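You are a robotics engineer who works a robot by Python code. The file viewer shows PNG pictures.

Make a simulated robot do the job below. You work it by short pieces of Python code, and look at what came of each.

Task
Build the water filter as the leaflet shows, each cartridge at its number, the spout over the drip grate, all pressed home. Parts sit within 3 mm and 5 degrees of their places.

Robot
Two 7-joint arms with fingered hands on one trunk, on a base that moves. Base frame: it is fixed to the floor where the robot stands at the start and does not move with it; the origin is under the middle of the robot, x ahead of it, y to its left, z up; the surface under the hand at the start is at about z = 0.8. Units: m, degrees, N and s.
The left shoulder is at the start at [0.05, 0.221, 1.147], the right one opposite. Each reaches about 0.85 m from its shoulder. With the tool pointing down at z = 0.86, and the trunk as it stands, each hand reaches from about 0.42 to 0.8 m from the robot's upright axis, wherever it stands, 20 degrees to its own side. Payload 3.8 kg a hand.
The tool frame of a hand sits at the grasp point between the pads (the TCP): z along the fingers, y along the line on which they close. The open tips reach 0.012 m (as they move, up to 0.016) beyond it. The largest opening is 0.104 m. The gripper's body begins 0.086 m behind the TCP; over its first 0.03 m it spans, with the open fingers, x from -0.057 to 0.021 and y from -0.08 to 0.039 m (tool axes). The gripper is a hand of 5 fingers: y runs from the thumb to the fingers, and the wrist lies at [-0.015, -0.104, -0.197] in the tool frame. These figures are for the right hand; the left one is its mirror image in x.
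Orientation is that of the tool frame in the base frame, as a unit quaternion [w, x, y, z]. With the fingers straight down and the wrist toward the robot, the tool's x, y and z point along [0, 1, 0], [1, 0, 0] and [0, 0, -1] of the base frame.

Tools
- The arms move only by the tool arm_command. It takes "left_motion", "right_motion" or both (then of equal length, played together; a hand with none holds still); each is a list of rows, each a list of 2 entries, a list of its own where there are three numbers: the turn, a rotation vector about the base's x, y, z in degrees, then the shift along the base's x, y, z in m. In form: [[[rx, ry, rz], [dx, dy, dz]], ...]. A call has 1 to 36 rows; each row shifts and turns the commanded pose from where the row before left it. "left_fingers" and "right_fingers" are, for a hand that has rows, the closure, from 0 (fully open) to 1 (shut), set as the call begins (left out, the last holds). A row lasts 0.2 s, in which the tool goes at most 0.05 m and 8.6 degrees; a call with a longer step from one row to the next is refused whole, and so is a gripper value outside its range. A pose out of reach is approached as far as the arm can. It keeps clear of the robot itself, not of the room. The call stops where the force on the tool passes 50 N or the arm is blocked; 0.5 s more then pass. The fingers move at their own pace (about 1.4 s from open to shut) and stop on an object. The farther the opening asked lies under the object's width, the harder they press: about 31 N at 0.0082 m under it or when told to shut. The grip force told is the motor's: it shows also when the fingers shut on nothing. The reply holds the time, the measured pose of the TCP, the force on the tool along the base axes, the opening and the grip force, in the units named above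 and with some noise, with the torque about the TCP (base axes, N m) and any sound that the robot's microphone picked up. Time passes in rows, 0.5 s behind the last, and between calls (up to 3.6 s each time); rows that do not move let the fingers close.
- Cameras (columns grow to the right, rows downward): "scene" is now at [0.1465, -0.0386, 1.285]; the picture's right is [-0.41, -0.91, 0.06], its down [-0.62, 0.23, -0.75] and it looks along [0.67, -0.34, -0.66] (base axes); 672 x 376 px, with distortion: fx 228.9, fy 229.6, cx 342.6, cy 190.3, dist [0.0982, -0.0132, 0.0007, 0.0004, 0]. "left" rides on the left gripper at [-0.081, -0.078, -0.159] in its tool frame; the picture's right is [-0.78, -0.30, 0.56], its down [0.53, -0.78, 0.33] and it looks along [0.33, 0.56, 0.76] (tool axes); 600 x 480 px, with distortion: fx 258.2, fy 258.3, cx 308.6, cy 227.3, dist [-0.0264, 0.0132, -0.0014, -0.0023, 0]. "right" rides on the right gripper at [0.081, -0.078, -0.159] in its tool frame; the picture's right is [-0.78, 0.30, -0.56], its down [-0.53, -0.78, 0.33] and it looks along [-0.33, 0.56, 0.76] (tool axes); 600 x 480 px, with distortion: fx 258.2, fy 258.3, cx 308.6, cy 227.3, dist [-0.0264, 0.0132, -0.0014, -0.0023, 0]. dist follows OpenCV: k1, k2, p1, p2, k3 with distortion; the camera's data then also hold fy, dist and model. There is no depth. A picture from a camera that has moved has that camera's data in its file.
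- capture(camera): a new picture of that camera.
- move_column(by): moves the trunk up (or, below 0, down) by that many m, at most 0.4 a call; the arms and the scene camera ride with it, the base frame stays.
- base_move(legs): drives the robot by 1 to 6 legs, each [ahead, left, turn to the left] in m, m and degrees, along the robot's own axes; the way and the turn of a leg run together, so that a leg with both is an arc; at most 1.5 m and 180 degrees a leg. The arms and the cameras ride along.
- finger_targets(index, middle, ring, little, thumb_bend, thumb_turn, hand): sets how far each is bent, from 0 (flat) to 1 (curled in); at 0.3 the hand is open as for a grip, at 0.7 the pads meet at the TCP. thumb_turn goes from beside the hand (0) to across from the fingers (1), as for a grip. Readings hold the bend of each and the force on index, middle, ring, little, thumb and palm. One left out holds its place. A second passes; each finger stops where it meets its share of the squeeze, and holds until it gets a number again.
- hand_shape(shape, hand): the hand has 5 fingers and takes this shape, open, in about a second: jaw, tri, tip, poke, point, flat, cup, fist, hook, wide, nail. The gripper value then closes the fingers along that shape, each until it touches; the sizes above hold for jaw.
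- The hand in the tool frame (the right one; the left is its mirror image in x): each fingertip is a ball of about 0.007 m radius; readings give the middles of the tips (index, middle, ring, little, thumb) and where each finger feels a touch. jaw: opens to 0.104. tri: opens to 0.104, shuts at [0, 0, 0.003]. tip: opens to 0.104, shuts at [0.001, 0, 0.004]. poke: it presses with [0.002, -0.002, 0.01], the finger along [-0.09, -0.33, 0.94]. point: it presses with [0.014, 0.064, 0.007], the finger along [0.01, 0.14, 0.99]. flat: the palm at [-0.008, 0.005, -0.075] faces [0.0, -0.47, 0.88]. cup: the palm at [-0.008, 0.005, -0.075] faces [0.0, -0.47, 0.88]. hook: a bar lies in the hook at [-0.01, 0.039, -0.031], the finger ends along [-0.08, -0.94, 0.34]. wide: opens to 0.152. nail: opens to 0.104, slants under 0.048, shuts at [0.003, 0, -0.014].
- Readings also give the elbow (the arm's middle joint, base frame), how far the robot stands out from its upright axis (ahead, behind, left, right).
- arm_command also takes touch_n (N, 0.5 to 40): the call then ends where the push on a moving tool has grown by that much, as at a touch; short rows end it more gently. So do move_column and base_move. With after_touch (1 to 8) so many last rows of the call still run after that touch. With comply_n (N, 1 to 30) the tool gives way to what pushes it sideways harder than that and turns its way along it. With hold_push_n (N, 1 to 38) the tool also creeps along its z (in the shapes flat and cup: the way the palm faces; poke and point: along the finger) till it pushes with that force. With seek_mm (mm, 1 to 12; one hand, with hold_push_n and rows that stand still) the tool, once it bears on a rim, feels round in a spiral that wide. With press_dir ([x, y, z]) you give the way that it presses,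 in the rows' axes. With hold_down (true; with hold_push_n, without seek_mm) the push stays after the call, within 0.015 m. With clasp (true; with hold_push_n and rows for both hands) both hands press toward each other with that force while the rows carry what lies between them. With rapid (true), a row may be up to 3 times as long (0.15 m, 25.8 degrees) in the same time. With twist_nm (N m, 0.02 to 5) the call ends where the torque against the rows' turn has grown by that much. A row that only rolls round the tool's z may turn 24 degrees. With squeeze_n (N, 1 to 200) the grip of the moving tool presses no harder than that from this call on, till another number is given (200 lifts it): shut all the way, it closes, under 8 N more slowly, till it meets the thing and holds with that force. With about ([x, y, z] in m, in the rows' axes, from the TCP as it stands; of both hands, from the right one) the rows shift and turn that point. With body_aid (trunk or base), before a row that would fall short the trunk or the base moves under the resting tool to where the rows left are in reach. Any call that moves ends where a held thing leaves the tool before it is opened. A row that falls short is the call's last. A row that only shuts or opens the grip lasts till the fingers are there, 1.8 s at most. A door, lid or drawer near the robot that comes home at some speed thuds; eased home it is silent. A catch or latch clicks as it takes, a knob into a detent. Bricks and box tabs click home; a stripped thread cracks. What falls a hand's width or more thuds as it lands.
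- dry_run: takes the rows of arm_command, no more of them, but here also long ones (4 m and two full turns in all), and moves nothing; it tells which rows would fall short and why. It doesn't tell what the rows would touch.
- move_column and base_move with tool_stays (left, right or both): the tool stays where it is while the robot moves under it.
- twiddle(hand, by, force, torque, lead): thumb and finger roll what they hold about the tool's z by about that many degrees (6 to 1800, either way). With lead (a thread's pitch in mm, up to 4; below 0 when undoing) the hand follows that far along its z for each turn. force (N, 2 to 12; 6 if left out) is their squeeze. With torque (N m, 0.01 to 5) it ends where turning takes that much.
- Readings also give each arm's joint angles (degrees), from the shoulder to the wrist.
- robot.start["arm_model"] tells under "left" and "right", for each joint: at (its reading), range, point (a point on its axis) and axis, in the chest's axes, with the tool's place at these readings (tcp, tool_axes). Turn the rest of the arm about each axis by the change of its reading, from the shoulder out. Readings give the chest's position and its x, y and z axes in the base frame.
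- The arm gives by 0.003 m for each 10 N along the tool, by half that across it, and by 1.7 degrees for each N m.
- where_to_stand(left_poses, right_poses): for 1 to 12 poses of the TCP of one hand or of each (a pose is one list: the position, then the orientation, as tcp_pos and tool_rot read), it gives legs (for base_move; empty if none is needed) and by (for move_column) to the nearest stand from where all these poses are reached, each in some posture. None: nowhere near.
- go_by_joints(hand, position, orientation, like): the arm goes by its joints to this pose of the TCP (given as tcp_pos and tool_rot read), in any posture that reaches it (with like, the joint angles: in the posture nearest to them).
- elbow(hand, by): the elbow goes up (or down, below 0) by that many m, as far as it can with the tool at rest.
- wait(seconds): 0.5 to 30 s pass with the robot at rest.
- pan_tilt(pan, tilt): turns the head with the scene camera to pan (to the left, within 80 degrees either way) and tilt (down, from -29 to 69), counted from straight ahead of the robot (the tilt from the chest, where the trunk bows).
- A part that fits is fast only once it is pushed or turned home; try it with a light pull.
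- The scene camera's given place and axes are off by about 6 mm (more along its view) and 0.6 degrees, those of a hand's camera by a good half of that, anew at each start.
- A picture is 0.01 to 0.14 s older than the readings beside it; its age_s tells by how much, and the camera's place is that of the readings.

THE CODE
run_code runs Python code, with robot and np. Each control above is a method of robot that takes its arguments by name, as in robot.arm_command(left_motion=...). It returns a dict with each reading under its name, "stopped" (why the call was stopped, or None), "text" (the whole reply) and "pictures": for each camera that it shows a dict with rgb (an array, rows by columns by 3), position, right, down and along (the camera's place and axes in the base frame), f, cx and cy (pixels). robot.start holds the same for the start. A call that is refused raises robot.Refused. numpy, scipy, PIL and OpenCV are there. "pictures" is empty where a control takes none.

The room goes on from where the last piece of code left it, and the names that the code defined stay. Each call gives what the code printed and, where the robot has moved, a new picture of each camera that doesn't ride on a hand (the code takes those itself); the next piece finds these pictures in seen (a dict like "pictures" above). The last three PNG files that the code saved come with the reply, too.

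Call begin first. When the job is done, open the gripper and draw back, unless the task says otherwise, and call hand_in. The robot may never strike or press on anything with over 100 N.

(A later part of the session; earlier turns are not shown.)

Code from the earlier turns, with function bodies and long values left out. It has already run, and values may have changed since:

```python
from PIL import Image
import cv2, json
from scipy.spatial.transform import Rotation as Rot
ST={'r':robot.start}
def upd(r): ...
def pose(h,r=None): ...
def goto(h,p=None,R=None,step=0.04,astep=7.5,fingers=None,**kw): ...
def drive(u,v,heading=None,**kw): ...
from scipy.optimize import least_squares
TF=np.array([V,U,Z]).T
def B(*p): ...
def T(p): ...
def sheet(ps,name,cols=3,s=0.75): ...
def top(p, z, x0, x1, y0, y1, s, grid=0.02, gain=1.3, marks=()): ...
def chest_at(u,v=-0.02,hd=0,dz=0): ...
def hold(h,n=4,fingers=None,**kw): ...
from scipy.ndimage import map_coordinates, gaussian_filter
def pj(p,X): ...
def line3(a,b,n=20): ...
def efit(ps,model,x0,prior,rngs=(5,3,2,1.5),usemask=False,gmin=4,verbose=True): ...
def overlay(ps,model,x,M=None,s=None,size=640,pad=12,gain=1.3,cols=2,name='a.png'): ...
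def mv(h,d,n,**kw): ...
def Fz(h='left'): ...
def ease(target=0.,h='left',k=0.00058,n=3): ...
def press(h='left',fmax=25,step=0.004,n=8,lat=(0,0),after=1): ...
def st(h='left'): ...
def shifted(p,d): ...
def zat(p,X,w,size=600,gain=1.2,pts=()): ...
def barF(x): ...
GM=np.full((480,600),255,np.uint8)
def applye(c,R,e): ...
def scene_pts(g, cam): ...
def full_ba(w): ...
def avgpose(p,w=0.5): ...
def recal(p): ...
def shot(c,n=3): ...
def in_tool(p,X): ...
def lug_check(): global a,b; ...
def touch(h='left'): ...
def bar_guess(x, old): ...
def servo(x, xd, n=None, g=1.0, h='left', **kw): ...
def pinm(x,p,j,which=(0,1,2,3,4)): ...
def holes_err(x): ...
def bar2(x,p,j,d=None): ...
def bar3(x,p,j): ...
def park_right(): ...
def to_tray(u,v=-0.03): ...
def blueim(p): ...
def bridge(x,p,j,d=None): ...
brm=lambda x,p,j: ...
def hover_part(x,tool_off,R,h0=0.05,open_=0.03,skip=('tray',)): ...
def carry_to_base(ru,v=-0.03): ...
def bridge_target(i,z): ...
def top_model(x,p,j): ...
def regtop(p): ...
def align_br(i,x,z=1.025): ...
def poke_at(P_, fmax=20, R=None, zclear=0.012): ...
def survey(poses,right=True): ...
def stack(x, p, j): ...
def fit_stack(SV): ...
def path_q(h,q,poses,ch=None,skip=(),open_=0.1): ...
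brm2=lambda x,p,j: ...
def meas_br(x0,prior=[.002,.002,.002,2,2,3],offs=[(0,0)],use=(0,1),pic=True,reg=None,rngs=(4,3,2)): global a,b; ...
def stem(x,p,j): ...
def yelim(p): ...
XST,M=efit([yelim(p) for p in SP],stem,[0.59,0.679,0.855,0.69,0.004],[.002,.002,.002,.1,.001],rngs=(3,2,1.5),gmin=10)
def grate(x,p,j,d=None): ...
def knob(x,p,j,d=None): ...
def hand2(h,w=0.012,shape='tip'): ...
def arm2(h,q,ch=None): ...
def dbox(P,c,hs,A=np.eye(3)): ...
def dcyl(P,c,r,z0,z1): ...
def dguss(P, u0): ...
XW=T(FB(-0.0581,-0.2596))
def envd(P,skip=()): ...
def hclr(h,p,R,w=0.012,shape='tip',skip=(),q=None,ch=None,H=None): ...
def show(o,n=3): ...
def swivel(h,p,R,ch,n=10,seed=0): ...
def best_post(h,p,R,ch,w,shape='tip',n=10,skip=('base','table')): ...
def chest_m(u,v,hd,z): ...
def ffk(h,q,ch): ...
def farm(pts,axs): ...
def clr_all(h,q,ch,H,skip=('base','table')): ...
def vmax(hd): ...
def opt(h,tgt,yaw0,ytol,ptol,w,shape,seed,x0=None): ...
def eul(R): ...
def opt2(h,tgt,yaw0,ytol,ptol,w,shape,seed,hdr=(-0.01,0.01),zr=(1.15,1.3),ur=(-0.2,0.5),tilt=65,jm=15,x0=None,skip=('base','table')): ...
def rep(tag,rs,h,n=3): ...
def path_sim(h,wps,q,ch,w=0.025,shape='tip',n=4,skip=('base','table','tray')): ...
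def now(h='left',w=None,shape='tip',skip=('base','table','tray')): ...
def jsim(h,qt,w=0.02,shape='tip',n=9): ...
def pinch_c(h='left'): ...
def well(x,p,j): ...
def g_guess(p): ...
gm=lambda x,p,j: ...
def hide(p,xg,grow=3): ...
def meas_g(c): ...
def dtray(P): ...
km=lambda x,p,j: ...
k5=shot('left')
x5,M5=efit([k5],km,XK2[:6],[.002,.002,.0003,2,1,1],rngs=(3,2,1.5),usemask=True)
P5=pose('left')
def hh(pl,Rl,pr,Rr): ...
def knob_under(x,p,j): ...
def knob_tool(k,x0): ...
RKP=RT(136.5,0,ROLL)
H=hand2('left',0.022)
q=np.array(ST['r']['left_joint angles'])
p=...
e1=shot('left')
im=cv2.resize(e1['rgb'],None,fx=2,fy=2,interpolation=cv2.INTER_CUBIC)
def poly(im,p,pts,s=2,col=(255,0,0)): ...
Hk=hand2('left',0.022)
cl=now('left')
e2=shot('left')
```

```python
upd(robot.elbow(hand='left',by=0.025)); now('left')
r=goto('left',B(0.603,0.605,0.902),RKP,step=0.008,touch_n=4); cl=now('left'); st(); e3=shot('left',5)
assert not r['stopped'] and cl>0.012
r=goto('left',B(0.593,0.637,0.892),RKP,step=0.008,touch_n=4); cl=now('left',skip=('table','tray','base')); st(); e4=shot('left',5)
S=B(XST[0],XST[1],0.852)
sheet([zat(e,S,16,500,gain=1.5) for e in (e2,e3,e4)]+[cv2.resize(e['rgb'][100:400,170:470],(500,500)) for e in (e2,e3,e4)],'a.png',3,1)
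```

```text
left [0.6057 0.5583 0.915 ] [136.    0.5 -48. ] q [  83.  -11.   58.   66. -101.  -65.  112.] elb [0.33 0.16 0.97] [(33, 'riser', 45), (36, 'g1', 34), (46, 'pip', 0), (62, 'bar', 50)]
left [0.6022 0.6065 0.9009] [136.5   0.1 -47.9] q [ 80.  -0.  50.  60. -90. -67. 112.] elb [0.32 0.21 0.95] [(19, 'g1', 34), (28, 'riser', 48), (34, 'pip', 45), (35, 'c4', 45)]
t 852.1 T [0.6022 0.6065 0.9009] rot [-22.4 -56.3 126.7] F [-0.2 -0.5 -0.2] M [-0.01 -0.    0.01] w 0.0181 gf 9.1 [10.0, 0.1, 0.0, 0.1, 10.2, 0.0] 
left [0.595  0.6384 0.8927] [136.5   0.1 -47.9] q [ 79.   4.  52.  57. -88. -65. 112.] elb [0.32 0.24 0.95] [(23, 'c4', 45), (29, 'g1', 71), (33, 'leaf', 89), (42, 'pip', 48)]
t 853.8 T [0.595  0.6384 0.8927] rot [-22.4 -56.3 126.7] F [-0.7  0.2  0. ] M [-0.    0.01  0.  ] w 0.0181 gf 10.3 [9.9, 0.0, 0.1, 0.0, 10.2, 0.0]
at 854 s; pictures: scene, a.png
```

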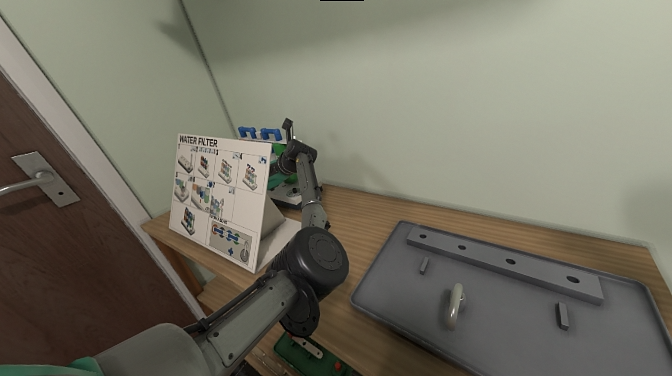

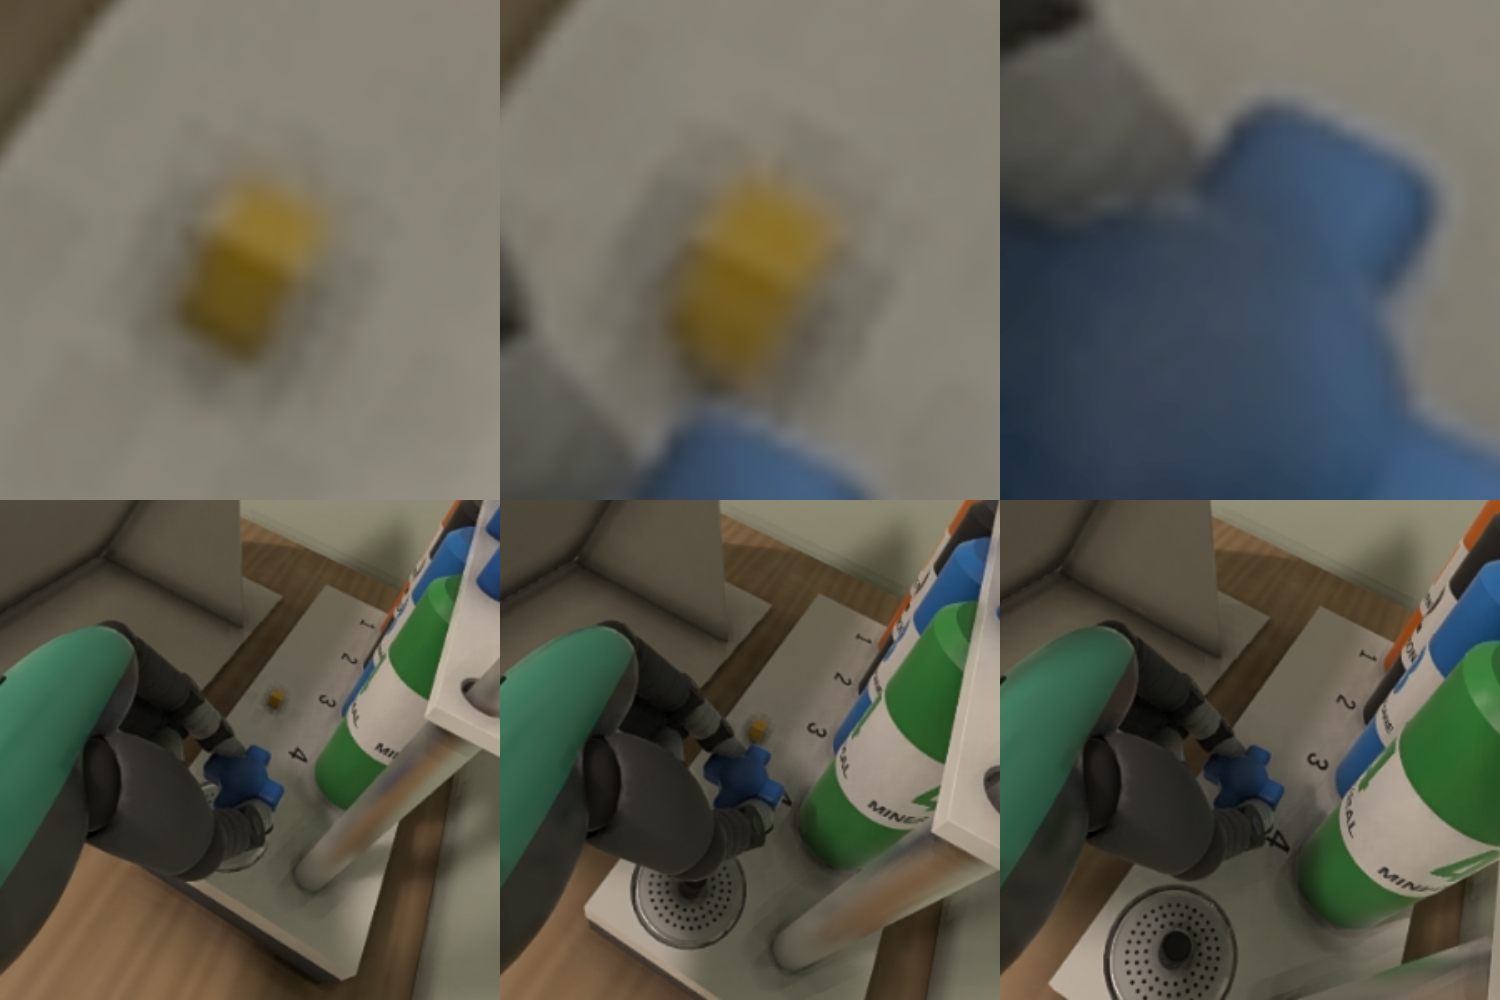

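```python
ZT=0.8446
def samp(p,X,d):
    if '_g' not in p: p['_g']=gaussian_filter(p['rgb'].astype(float).mean(2),0.6)
    uv=pj(p,X-B(d)); return map_coordinates(p['_g'],[uv[:,1],uv[:,0]],order=1,mode='nearest'),uv
sheet([top(e,ZT,0.55,0.68,0.53,0.88,0.0003,gain=1.6,marks=[(XST[0],XST[1]),(XW[0],XW[1],0.0276)]) for e in (e2,e3,e4)],'a.png',1,1)
```

```text
at 854 s; pictures: a.png
```

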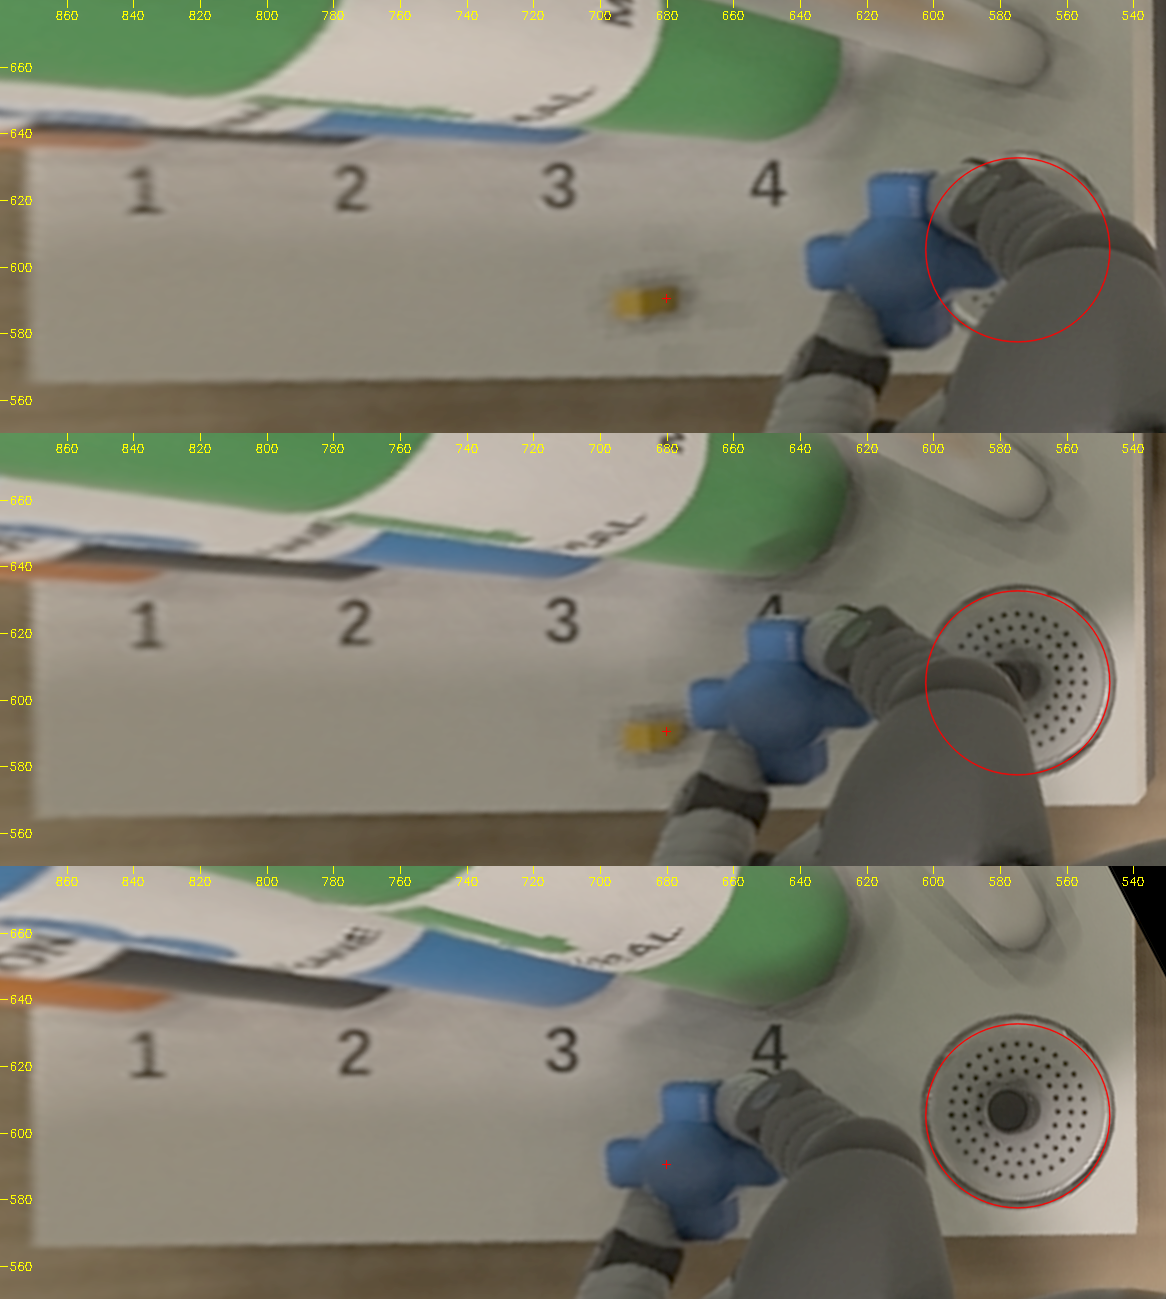

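```python
def grid(v0,v1,u0,u1,s=0.0005):
    vv,uu=np.meshgrid(np.arange(v0,v1,s),np.arange(u0,u1,s)); return np.c_[vv.ravel(),uu.ravel(),np.full(vv.size,ZT)]
PT={'1':grid(.613,.633,.826,.847),'2':grid(.614,.634,.764,.785),'3':grid(.615,.635,.701,.722),'4':grid(.620,.635,.640,.660),'edge':grid(.561,.572,.78,.86)}
g=grid(.578,.634,.546,.604); rr=np.hypot(g[:,0]-0.6065,g[:,1]-0.5748); PT['gr']=g[(rr>0.0135)&(rr<0.023)&(g[:,1]<0.572)]
PT={k:v@TF.T for k,v in PT.items()}
KM=np.zeros((480,600),np.uint8); cv2.circle(KM,(316,266),30,1,-1); VIS=(GM>0)&(KM==0)
def regp(p,ref,keys=None,verbose=True):
    use={}
    for k,X in PT.items():
        if keys and k not in keys: continue
        g0,uv0=samp(ref,X,[0,0,0]); _,uv=samp(p,X,[0,0,0]); ok=(uv[:,0]>3)&(uv[:,0]<596)&(uv[:,1]>3)&(uv[:,1]<476); iy,ix=np.clip(uv[:,1].astype(int),0,479),np.clip(uv[:,0].astype(int),0,599); ok&=VIS[iy,ix]
        if ok.mean()>0.6: use[k]=(X[ok],g0[ok])
    nz=lambda a:(a-a.mean())/(a.std()+1e-6)
    def f(d): return np.concatenate([(nz(samp(p,X,d*1e-3)[0])-nz(g0))/np.sqrt(len(X))*10 for X,g0 in use.values()]+[d*0.1])
    best=min((least_squares(f,np.array(s0,float),diff_step=None,x_scale=1,max_nfev=30) for s0 in ([0.01,0.01,0.01],[1.5,0,0],[-1.5,0,0],[0,1.5,0],[0,-1.5,0])),key=lambda s:s.cost); d=best.x*1e-3
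    if verbose: print('reg',(d*1e3).round(2),{k:round(float((nz(samp(p,X,d)[0])*nz(g0)).mean()),2) for k,(X,g0) in use.items()})
    q=shifted(p,d); q['tool']=(p['tool'][0]+B(d),p['tool'][1]); q['d']=d; return q
E2,E3=regp(e2,e4),regp(e3,e4)
def stem_hull(x,p,j):
    F,Rb=barF([x[0],x[1],ZT,0.69,0,0]); s,hh_=x[2],x[3]; ch_=x[4]
    P=np.array([F(a*s,b*s,z) for a in (1,-1) for b in (1,-1) for z in (0,hh_-ch_)]+[F(a*(s-ch_),b*(s-ch_),hh_) for a in (1,-1) for b in (1,-1)]); return P
def stem_fit(ps,x0):
    obs=[]
    for p in ps:
        c=pj(p,B(XST[0],XST[1],0.851))[0].astype(int); w=11; im=p['rgb'][c[1]-w:c[1]+w,c[0]-w:c[0]+w].astype(float); y=(im[...,0]-im[...,2])/(im.sum(2)/3+10); bg=np.median(y); blue=(im[...,2]-im[...,0])>-3
        obs.append((c-w,np.clip((y-bg)/(np.percentile(y,96)-bg),0,1),~cv2.dilate(blue.astype(np.uint8),np.ones((3,3),np.uint8)).astype(bool)))
    yy,xx=np.mgrid[0:22,0:22]
    def f(z):
        x=x0+z*np.array([.002,.002,.0005,.001,.0003]); out=[]
        for p,(o,y,m) in zip(ps,obs):
            uv=pj(p,stem_hull(x,p,0))-o; hl=cv2.convexHull(uv.astype(np.float32),returnPoints=False)[:,0]; Hh=uv[hl]; e=np.roll(Hh,-1,0)-Hh; n=np.c_[e[:,1],-e[:,0]]/(np.linalg.norm(e,axis=1)[:,None]+1e-9); n*=np.sign(((Hh-Hh.mean(0))*n).sum(1))[:,None]
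            sd=(np.stack([xx,yy],-1)@n.T-(Hh*n).sum(1)).max(2); out.append(((1/(1+np.exp(sd/0.45))-y)*m).ravel()/0.15)
        return np.r_[np.concatenate(out),z]
    s=least_squares(f,np.zeros(5)+0.01); return x0+s.x*np.array([.002,.002,.0005,.001,.0003])
x0=np.array([XST[0],XST[1],0.0035,0.012,0.001])
for ps in ([E2],[E3],[E2,E3]): XS=stem_fit(ps,x0); print(XS.round(4))
OK_=knob_tool(k5,x5); print('knob bottom in tool',OK_[1].round(4))
def knob_now(k):
    t,R=k['tool']; e=Rot.from_matrix(TF.T@R@OK_[2]).as_euler('ZXY',degrees=True); x0=np.r_[T(t+R@OK_[1]),e]; k['mask']=GM
    x,M=efit([k],km,x0,[.001,.001,.0001,2,.3,.3],rngs=(2,1.5,1.5),usemask=True,verbose=False); print('knob rigid',x0.round(4),' fitted shift mm',((x-x0)[:2]*1e3).round(1),(x-x0)[3].round(1)); return x0,x,M
xr,xf,M=knob_now(e4)
sheet([zat(k5,P5[0],40,600),zat(e4,e4['tool'][0],40,600,gain=1.6)]+overlay([e4],km,xf,M,size=600,name=None),'a.png',3,0.9)
```

```text
reg [ 0.56 -0.15 -0.57] {'1': 0.98, '2': 0.97, '3': 0.97, '4': 0.95, 'edge': 1.0}
reg [ 1.02 -0.15  0.22] {'1': 0.99, '2': 0.98, '3': 0.99, 'edge': 1.0}
[0.5909 0.6799 0.0034 0.0122 0.001 ]
[0.591  0.6797 0.0035 0.0121 0.001 ]
[0.5909 0.6798 0.0035 0.0121 0.001 ]
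knob bottom in tool [0.0136 0.0002 0.015 ]
knob rigid [ 0.5955  0.6389  0.8724 89.4386 -0.0414 -0.1987]  fitted shift mm [-0.2  0.6] 0.9
at 854 s; pictures: a.png
```

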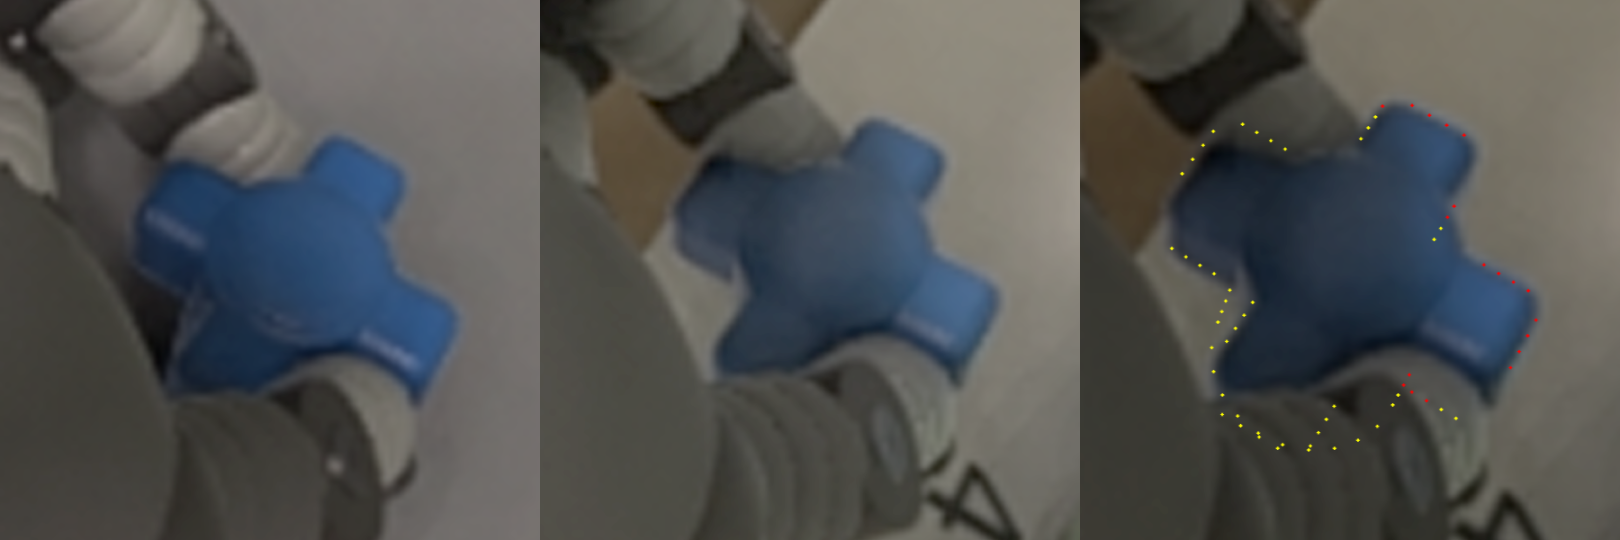

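```python
SKB=('table','tray','base')
r=mv('left',[-0.0044,0.020,-0.002],4,touch_n=4); cl=now('left',skip=SKB); assert not r['stopped'] and cl>0.012
r=mv('left',[0,0.0203,-0.008],4,touch_n=4); cl=now('left',skip=SKB); st()
def kerr():
    e=shot('left',5); E=regp(e,e4); xr,xf,M=knob_now(E); err=(xf[:2]-XS[:2]); print('knob-stem mm',(err*1e3).round(1),'gap',round((xf[2]-0.8567)*1e3,1),'yaw',round(xf[3]-90.69,1)); return E,xf,M,err
E5,xf,M,err=kerr()
sheet([cv2.resize(E5['rgb'][90:450,140:500],(700,700))]+overlay([E5],km,xf,M,size=700,name=None),'a.png',2,1)
```

```text
left [0.5893 0.6567 0.8913] [136.5   0.1 -47.9] q [ 80.   7.  52.  54. -87. -64. 112.] elb [0.32 0.25 0.95] [(25, 'c4', 45), (31, 'leaf', 89), (34, 'g1', 73), (49, 'riser', 81)]
left [0.589  0.6776 0.8831] [136.5   0.1 -47.9] q [ 81.  11.  52.  49. -87. -62. 114.] elb [0.31 0.27 0.96] [(23, 'c4', 48), (25, 'leaf', 98), (38, 'c3', 45), (39, 'riser', 81)]
t 856.4 T [0.589  0.6776 0.8831] rot [-22.4 -56.3 126.7] F [-0.4 -1.1  0.4] M [-0.01  0.02 -0.03] w 0.0185 gf 10.1 [10.1, 0.1, 0.1, 0.0, 10.2, 0.1] 
reg [ 0.41 -0.24  0.6 ] {'1': 0.98, '2': 0.99, '3': 0.8, '4': 0.97, 'edge': 1.0, 'gr': 0.92}
knob rigid [ 0.5914  0.6781  0.8629 89.4295 -0.0924 -0.1532]  fitted shift mm [-0.6  0.2] -0.4
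knob-stem mm [-0.1 -1.5] gap 6.2 yaw -1.6
at 856 s; pictures: scene, a.png
```

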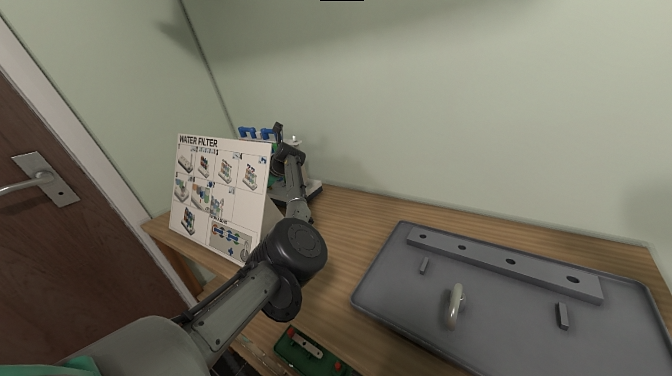

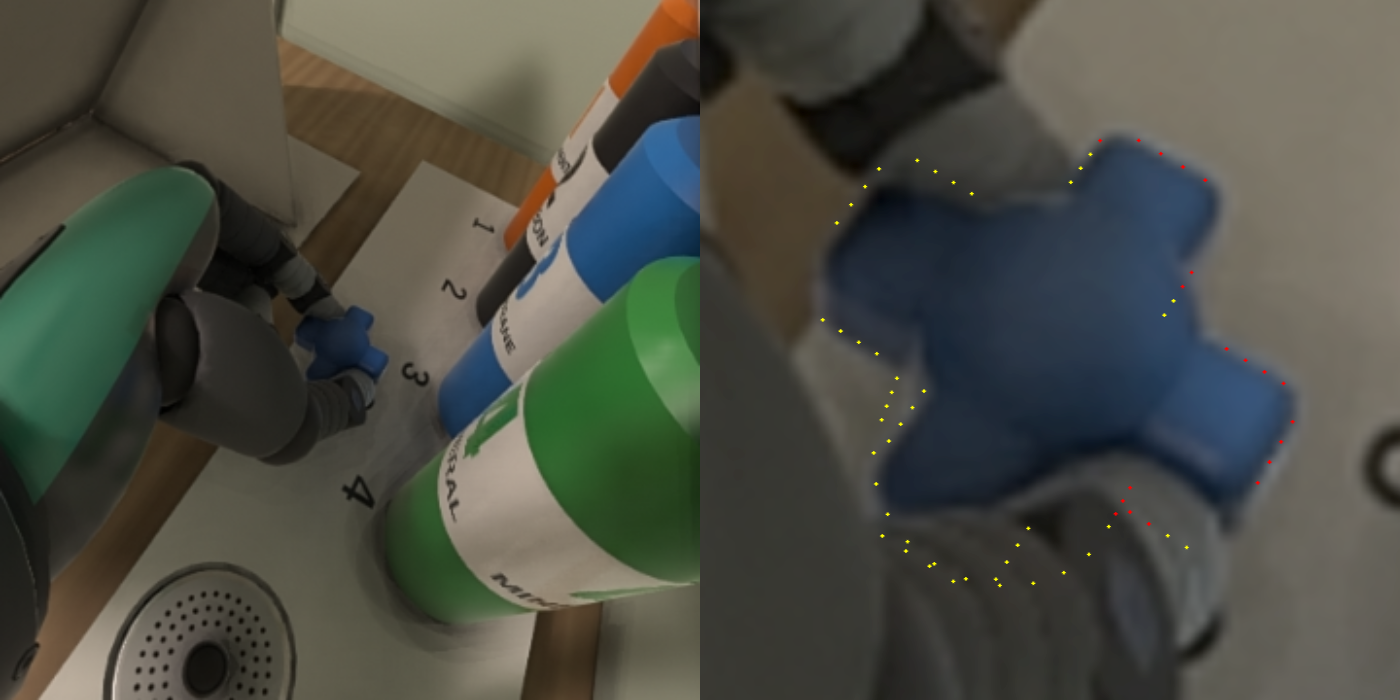

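```python
r=mv('left',[0.0,0.0016,-0.004],4,touch_n=2.5); st()
E5,xf,M,err=kerr()
if np.linalg.norm(err)>0.0006:
    r=mv('left',[-err[0]*0.8,-err[1]*0.8,0],3,touch_n=2.5); st(); E5,xf,M,err=kerr()
```

```text
t 857.7 T [0.59   0.6798 0.8796] rot [-22.4 -56.3 126.7] F [-0.9 -0.7 -0.6] M [ 0.01 -0.02 -0.03] w 0.0188 gf 9.8 [10.1, 0.0, 0.1, 0.1, 10.5, 0.1] 
reg [ 0.34 -0.27 -0.66] {'1': 0.99, '2': 0.99, '3': 0.8, '4': 0.96, 'edge': 1.0, 'gr': 0.92}
knob rigid [ 0.5915  0.6801  0.858  89.4465 -0.0159 -0.1404]  fitted shift mm [-0.5  0.5] 0.1
knob-stem mm [0.1 0.9] gap 1.3 yaw -1.2
t 858.6 T [0.5892 0.6772 0.8786] rot [-22.4 -56.3 126.7] F [-0.3 -0.4 -0.1] M [-0.02  0.01  0.  ] w 0.0188 gf 10.0 [10.1, 0.0, 0.1, 0.0, 10.4, 0.2] 
reg [ 0.38  0.41 -0.15] {'1': 0.99, '2': 0.98, '3': 0.8, '4': 0.97, 'edge': 1.0, 'gr': 0.92}
knob rigid [ 0.5913  0.6786  0.858  89.3969 -0.0753 -0.0729]  fitted shift mm [-0.5  0.6] -0.0
knob-stem mm [-0.2 -0.6] gap 1.3 yaw -1.3
at 859 s; pictures: scene
```

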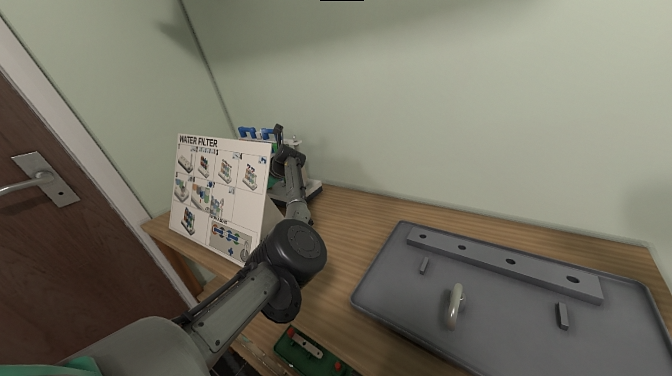

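```python
r=mv('left',[0.0,0.0003,-0.007],7,touch_n=3); st(); touch()
E5,xf,M,err=kerr(); now('left',skip=SKB)
sheet(overlay([E5],km,xf,M,size=600,name=None),'a.png',1,1)
```

```text
STOPPED: stopped in row 7 (left hand): the force on the tool changed by as much as was asked; the commanded pose now lies on the row's line, as far along as the tool got
t 860.7 T [0.5888 0.6789 0.8723] rot [-22.4 -56.2 126.7] F [-1.5 -1.1  0.1] M [-0.04  0.06  0.01] w 0.0188 gf 9.6 [11.1, 0.0, 0.0, 0.0, 11.2, 0.0] 
  tips [[-0.0007, 0.0161, 0.0042], [0.0073, -0.0028, -0.0581]] [0.0, -0.0164, 0.0017] touch ['left_touch: [[-0.0005, 0.0126, 0.0032], -, -, -, [0.0, -0.0141, -0.001]]']
reg [ 1.01 -0.56  0.63] {'1': 0.98, '2': 0.99, '3': 0.89, '4': 0.96, 'edge': 1.0, 'gr': 0.92}
knob rigid [ 0.5909  0.6789  0.8524 89.4052 -0.0105 -0.0562]  fitted shift mm [-0.7 -0.4] -0.4
knob-stem mm [-0.8 -1.3] gap -4.3 yaw -1.6
left [0.5888 0.6789 0.8723] [136.5   0.  -47.8] q [ 80.  11.  52.  48. -87. -62. 115.] elb [0.31 0.27 0.95] [(23, 'c4', 48), (28, 'leaf', 98), (33, 'riser', 81), (38, 'c3', 45)]
at 861 s; pictures: scene, a.png
```

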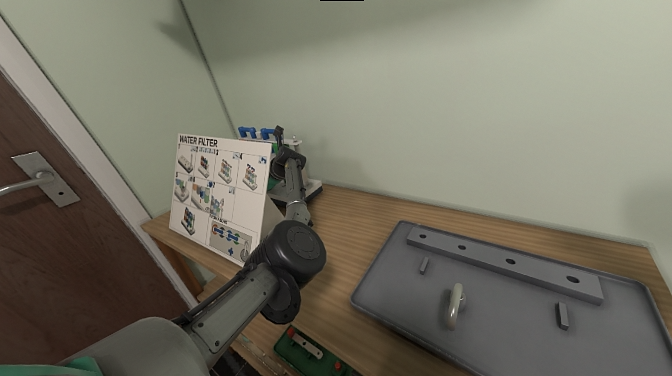

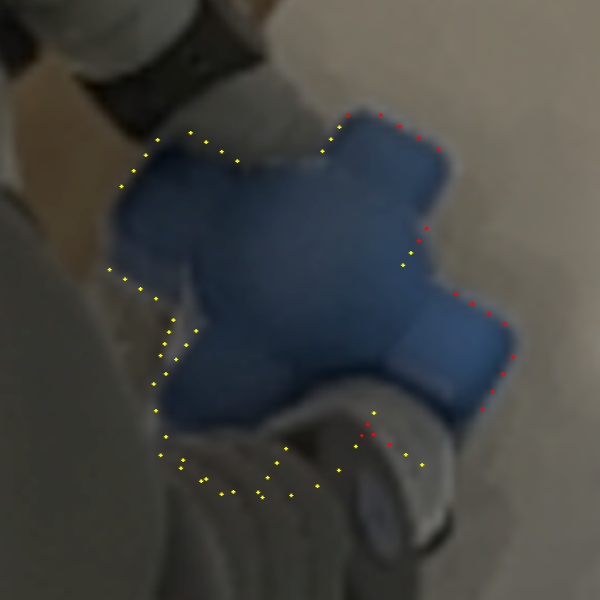

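```python
for i in range(5):
    F=T(ST['r']['left_contact_force']); lat=np.clip(F[:2]*0.0003,-0.0006,0.0006)*(np.linalg.norm(F[:2])>1.2)
    r=mv('left',[lat[0],lat[1],-0.002],4,touch_n=8); st()
    if r['stopped'] or Fz('left')>4 or 'snap' in r['text']: break
touch(); E5,xf,M,err=kerr()
sheet(overlay([E5],km,xf,M,size=600,name=None),'a.png',1,1)
```

```text
t 861.7 T [0.5885 0.6789 0.8722] rot [-22.4 -56.3 126.7] F [-2.3 -1.3 -0.9] M [-0.03  0.06  0.01] w 0.0187 gf 10.4 [10.5, 0.0, 0.0, 0.1, 10.9, 0.0] 
t 862.7 T [0.5867 0.677  0.87  ] rot [-22.4 -56.3 126.7] F [-0.9 -0.3  0.8] M [0.01 0.01 0.02] w 0.0188 gf 10.0 [10.2, 0.0, 0.0, 0.0, 10.5, 0.1] 
t 863.8 T [0.5868 0.677  0.8678] rot [-22.4 -56.3 126.7] F [-0.2 -0.8 -0.1] M [ 0.   -0.01  0.03] w 0.0188 gf 10.2 [10.1, 0.0, 0.0, 0.0, 10.3, 0.1] 
t 864.8 T [0.5872 0.6765 0.867 ] rot [-22.5 -56.5 126.6] F [-1.1  0.1  0.6] M [0.01 0.03 0.02] w 0.0188 gf 10.1 [9.9, 0.0, 0.0, 0.1, 10.5, 0.0] 
t 865.8 T [0.5877 0.6772 0.8665] rot [-22.4 -56.3 126.6] F [-1.7 -1.6  2.6] M [0.02 0.04 0.02] w 0.0187 gf 9.5 [10.2, 0.0, 0.0, 0.1, 11.4, 0.1] 
  tips [[-0.0007, 0.0154, 0.004], [0.0073, -0.0028, -0.0581]] [0.0006, -0.0175, 0.0028] touch ['left_touch: [[-0.0004, 0.0123, 0.0023], -, -, -, [-0.0016, -0.0146, -0.0012]]']
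reg [0.84 0.31 0.23] {'1': 0.98, '2': 0.98, '3': 0.98, '4': 0.97, 'edge': 1.0, 'gr': 0.87}
knob rigid [ 0.5902  0.6787  0.8451 89.3439 -0.0014 -0.2022]  fitted shift mm [-0.4  0.3] 0.3
knob-stem mm [-1.1 -0.8] gap -11.6 yaw -1.0
at 866 s; pictures: scene, a.png
```

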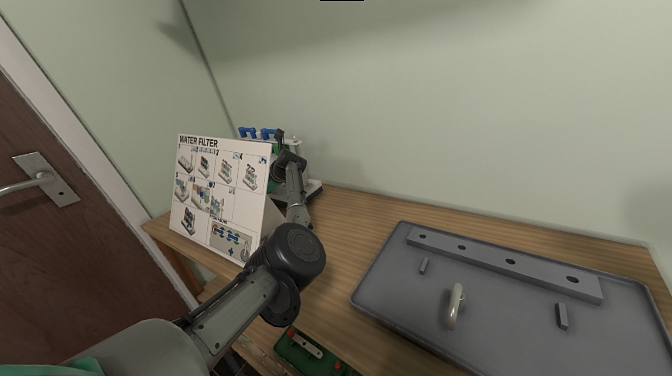

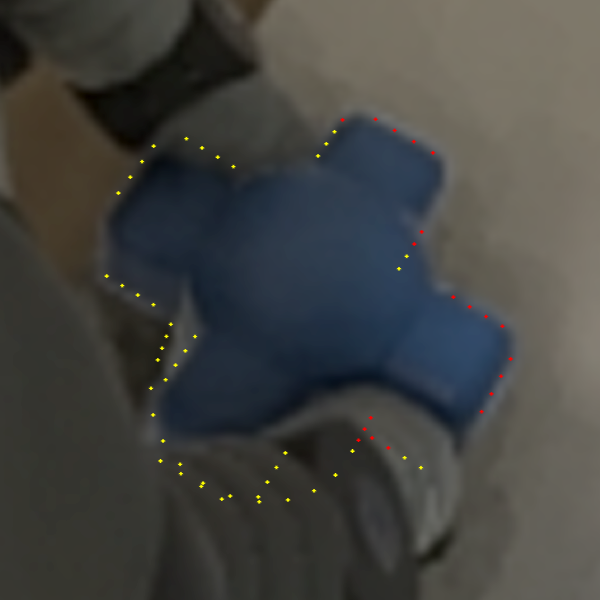

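```python
hold('left',3,1.0,squeeze_n=14); st()
s=press('left',fmax=12,step=0.002,n=7,lat=(-0.0002,-0.0002)); print('snaps',s); touch()
E5,xf,M,err=kerr()
sheet(overlay([E5],km,xf,M,size=600,name=None),'a.png',1,1)
```

```text
t 866.5 T [0.5879 0.6773 0.8664] rot [-22.4 -56.3 126.6] F [-0.7 -0.6  3.3] M [-0.    0.07  0.01] w 0.0192 gf 14.5 [14.9, 0.0, 0.0, 0.1, 16.2, 0.0] 
t 867.5 T [0.5872 0.6771 0.866 ] rot [-22.5 -56.6 126.6] F [0.9 0.4 4.8] M [-0.01  0.06  0.01] w 0.0195 gf 14.1 [14.8, 0.0, 0.0, 0.1, 16.9, 0.1] 
t 868.6 T [0.5874 0.6769 0.8655] rot [-22.5 -56.5 126.4] F [1.1 1.  6.7] M [-0.01  0.02  0.03] w 0.0195 gf 14.2 [15.4, 0.0, 0.0, 0.0, 17.2, 0.0] 
t 869.7 T [0.5877 0.6766 0.8639] rot [-22.6 -56.9 126.5] F [ 2.3  3.3 10.4] M [-0.02  0.05 -0.04] w 0.0195 gf 13.9 [15.9, 0.0, 0.0, 0.0, 17.4, 0.0] 
t 870.8 T [0.5879 0.6768 0.8637] rot [-22.6 -57.1 126.4] F [ 0.8  1.7 11.7] M [-0.02  0.06  0.  ] w 0.02 gf 13.9 [15.9, 0.1, 0.0, 0.1, 18.6, 0.1] 
t 871.9 T [0.5877 0.6769 0.8634] rot [-22.6 -57.2 126.3] F [ 3.5  3.  14.5] M [-0.01  0.01  0.03] w 0.0201 gf 14.0 [15.9, 0.1, 0.1, 0.0, 19.1, 0.1] 
snaps 0
  tips [[-0.0005, 0.0135, 0.0028], [0.0073, -0.0028, -0.0581]] [-0.0012, -0.0165, 0.004] touch ['left_touch: [[-0.0007, 0.0116, 0.0009], -, -, -, [-0.0013, -0.0152, -0.0021]]']
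reg [0.52 0.12 0.01] {'1': 0.98, '2': 0.98, '3': 0.98, '4': 0.94, 'edge': 1.0, 'gr': 0.78}
knob rigid [ 0.5892  0.6782  0.8433 89.4651 -0.459  -0.769 ]  fitted shift mm [0.6 1.8] 1.5
knob-stem mm [-1.2  0.3] gap -13.4 yaw 0.3
at 872 s; pictures: scene, a.png
```

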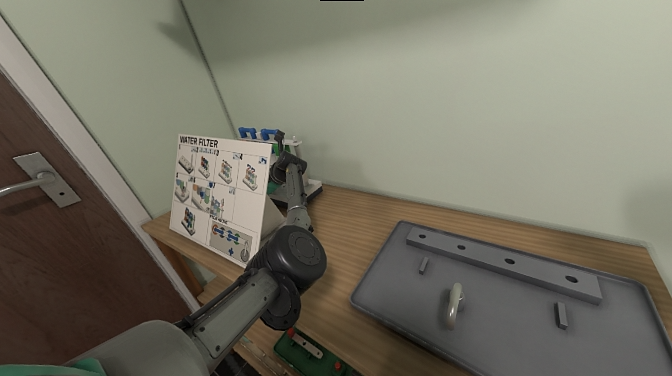

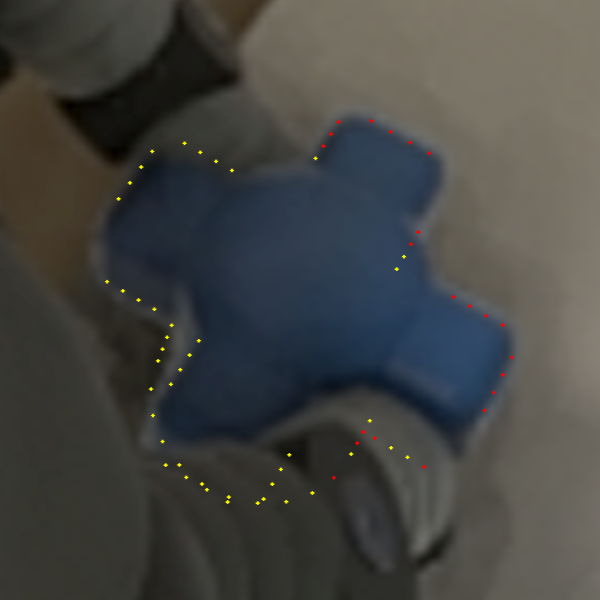

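```python
mv('left',[0.0008,0.0008,0.008],5); st(); ease(0.5,k=0.0007); st()
z0=T(pose('left')[0])[2]
for i in range(2):
    r=mv('left',[0,0,0.002],4,touch_n=4); st()
    if r['stopped'] or Fz('left')<-2.5: break
E5,xf,M,err=kerr()
```

```text
t 873.1 T [0.5873 0.678  0.8652] rot [-22.5 -56.5 126.7] F [0.8 1.3 6.2] M [-0.04  0.04  0.09] w 0.0201 gf 14.1 [15.2, 0.1, 0.0, 0.0, 17.4, 0.0] 
t 873.7 T [0.5876 0.6771 0.8648] rot [-22.7 -56.2 126.8] F [2.  2.2 0.8] M [ 0.   -0.01  0.1 ] w 0.0201 gf 14.2 [14.7, 0.0, 0.0, 0.0, 16.3, 0.0] 
t 874.7 T [0.588  0.6772 0.8651] rot [-22.4 -56.2 126.9] F [ 2.1  1.5 -0.6] M [-0.03 -0.01  0.09] w 0.0199 gf 14.0 [14.8, 0.0, 0.0, 0.1, 15.9, 0.0] 
STOPPED: stopped in row 4 (left hand): the force on the tool changed by as much as was asked; the commanded pose now lies on the row's line, as far along as the tool got
t 876.3 T [0.588  0.6774 0.8656] rot [-22.4 -56.3 126.9] F [ 1.6  1.1 -2.1] M [-0.04  0.01  0.1 ] w 0.0195 gf 14.2 [13.1, 0.1, 0.0, 0.0, 15.2, 0.0] 
reg [0.88 0.68 0.63] {'1': 0.99, '2': 0.98, '3': 0.98, '4': 0.97, 'edge': 1.0, 'gr': 0.9}
knob rigid [ 0.5907  0.6789  0.8461 89.6314 -0.1091 -0.0795]  fitted shift mm [-0.7 -0.7] -1.9
knob-stem mm [-0.9 -1.6] gap -10.6 yaw -3.0
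at 876 s; pictures: scene
```

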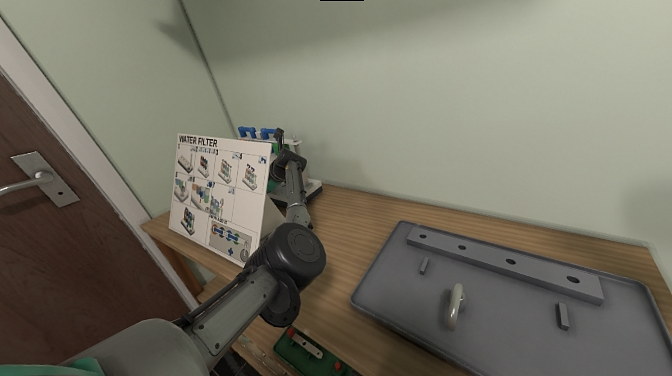

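```python
def meanF(h='left'):
    r=hold(h,5); return T(r[h+'_contact_force'])
for i in range(3):
    F=meanF(); print(F.round(1))
    if np.linalg.norm(F[:2])<0.8: break
    mv('left',[F[0]*0.0005,F[1]*0.0005,0],3)
st()
for i in range(2):
    r=mv('left',[0,0,0.002],4,touch_n=5); F=meanF(); st()
    if r['stopped'] or F[2]<-4: break
E5,xf,M,err=kerr()
```

```text
[ 1.2  0.6 -3.4]
[-0.4  1.8 -4.4]
[-0.2 -1.3  0.7]
t 881.8 T [0.585  0.6775 0.8681] rot [-22.5 -56.1 126.7] F [ 0.1 -1.1  0.7] M [-0.02  0.01  0.02] w 0.0196 gf 14.3 [13.6, 0.0, 0.1, 0.1, 17.1, 0.1] 
t 884.0 T [0.5874 0.6776 0.8697] rot [-22.5 -56.1 126.7] F [-0.3 -2.4 -1.1] M [-0.04  0.01  0.01] w 0.0196 gf 13.8 [13.2, 0.1, 0.0, 0.1, 17.0, 0.0] 
t 886.1 T [0.5869 0.6779 0.8709] rot [-22.5 -56.1 126.7] F [-0.6 -1.9  0.4] M [-0.05  0.02  0.02] w 0.0196 gf 14.1 [13.0, 0.1, 0.1, 0.1, 17.8, 0.0] 
reg [1.01 0.47 0.31] {'1': 0.98, '2': 0.99, '3': 0.91, '4': 0.96, 'edge': 1.0, 'gr': 0.9}
knob rigid [ 0.5894  0.679   0.8514 89.3661 -0.0524 -0.0362]  fitted shift mm [-0.6  0.1] 0.8
knob-stem mm [-2.1 -0.7] gap -5.3 yaw -0.5
at 886 s; pictures: scene
```

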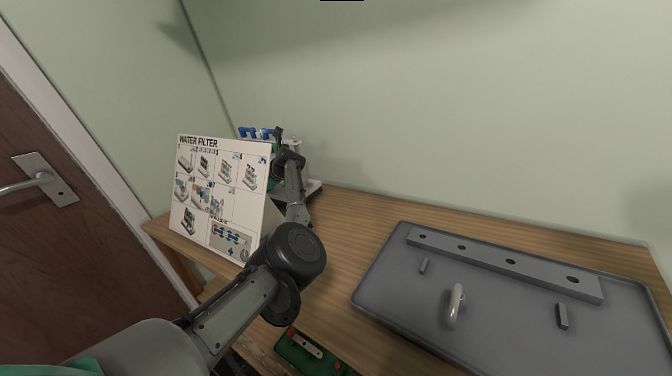

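```python
for i in range(6):
    F=T(ST['r']['left_contact_force']); lat=np.clip(F[:2]*0.0003,-0.0006,0.0006)*(np.linalg.norm(F[:2])>1.2)
    r=mv('left',[lat[0],lat[1],-0.002],4,touch_n=8); st()
    if r['stopped'] or Fz('left')>2.5 or 'snap' in r['text']: break
hold('left',3,1.0,squeeze_n=3); st(); hold('left',5,0.72); st(); touch(); now('left',skip=SKB)
f1=regp(shot('left',5),e4)
r=mv('left',[0,-0.002,0.022],5,touch_n=3); st(); now('left',skip=SKB)
f2=regp(shot('left',5),e4)
r=mv('left',[0.002,-0.035,0.0],5,touch_n=3); st(); now('left',skip=SKB)
f3=regp(shot('left',5),e4)
sheet([zat(f,B(XS[0],XS[1],0.86),36,600,gain=1.6) for f in (f1,f2,f3)],'a.png',3,0.9)
```

```text
t 887.1 T [0.5872 0.6779 0.8702] rot [-22.4 -56.2 126.7] F [-1.5 -0.6 -0.1] M [-0.04  0.05  0.  ] w 0.0196 gf 14.2 [13.5, 0.0, 0.0, 0.0, 17.1, 0.1] 
t 888.1 T [0.5864 0.6781 0.8677] rot [-22.4 -56.2 126.7] F [-0.4 -0.9 -0.1] M [ 0.   -0.01  0.01] w 0.0196 gf 14.0 [13.8, 0.0, 0.0, 0.0, 16.5, 0.0] 
t 889.1 T [0.5855 0.6762 0.8676] rot [-22.5 -56.5 126.7] F [0.2 0.2 1.4] M [-0.01 -0.01  0.06] w 0.0196 gf 14.3 [13.9, 0.0, 0.0, 0.0, 16.4, 0.0] 
t 890.3 T [0.5875 0.6771 0.8656] rot [-22.5 -56.5 126.7] F [-0.   1.5  4.2] M [0.01 0.01 0.06] w 0.0193 gf 13.9 [13.4, 0.0, 0.0, 0.0, 16.1, 0.0] 
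t 891.4 T [0.5876 0.6771 0.8653] rot [-22.4 -56.3 126.8] F [0.7 1.5 2.8] M [-0.01  0.05  0.03] w 0.0194 gf 2.9 [4.3, 0.0, 0.0, 0.0, 7.2, 0.0] 
t 893.3 T [0.5874 0.6768 0.863 ] rot [-22.4 -56.4 126.6] F [ 0.7  0.5 -0.3] M [0.01 0.01 0.01] w 0.0289 gf 0.0 [0.0, 0.0, 0.0, 0.0, 0.1, 0.0] 
  tips [[-0.0009, 0.0209, 0.0044], [0.0089, -0.0045, -0.0482]] [0.0007, -0.0231, 0.0031] touch []
left [0.5874 0.6768 0.863 ] [136.5   0.1 -48. ] q [ 78.  11.  52.  49. -86. -62. 116.] elb [0.31 0.27 0.95] [(22, 'c4', 48), (30, 'riser', 81), (31, 'leaf', 98), (33, 'bar', 81)]
reg [ 0.6  -0.18  0.03] {'1': 0.99, '2': 0.99, '3': 0.98, '4': 0.94, 'edge': 1.0, 'gr': 0.83}
t 894.8 T [0.5864 0.6746 0.886 ] rot [-22.4 -56.4 126.6] F [-0.1 -0.4  0.6] M [-0.01  0.02  0.03] w 0.0289 gf 0.1 [0.1, 0.0, 0.0, 0.0, 0.0, 0.0] 
left [0.5864 0.6746 0.886 ] [136.5   0.1 -48. ] q [ 80.  10.  51.  51. -85. -63. 113.] elb [0.32 0.27 0.96] [(23, 'c4', 48), (26, 'leaf', 98), (39, 'g1', 80), (41, 'c3', 45)]
reg [1.56 0.   0.35] {'1': 0.99, '2': 0.99, '3': 0.88, '4': 0.97, 'edge': 1.0, 'gr': 0.92}
t 896.7 T [0.5893 0.641  0.886 ] rot [-22.4 -56.4 126.6] F [ 0.  -0.4 -1.1] M [-0.01  0.01  0.01] w 0.0289 gf 0.1 [0.1, 0.1, 0.1, 0.0, 0.1, 0.1] 
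left [0.5893 0.641  0.886 ] [136.5   0.1 -48. ] q [ 77.   5.  50.  58. -85. -65. 112.] elb [0.32 0.24 0.94] [(24, 'g1', 72), (25, 'c4', 45), (33, 'leaf', 89), (36, 'pip', 48)]
reg [ 0.96  0.21 -1.08] {'1': 0.99, '2': 0.99, '3': 0.99, '4': 0.98, 'edge': 1.0, 'gr': 0.91}
at 897 s; pictures: scene, a.png
```

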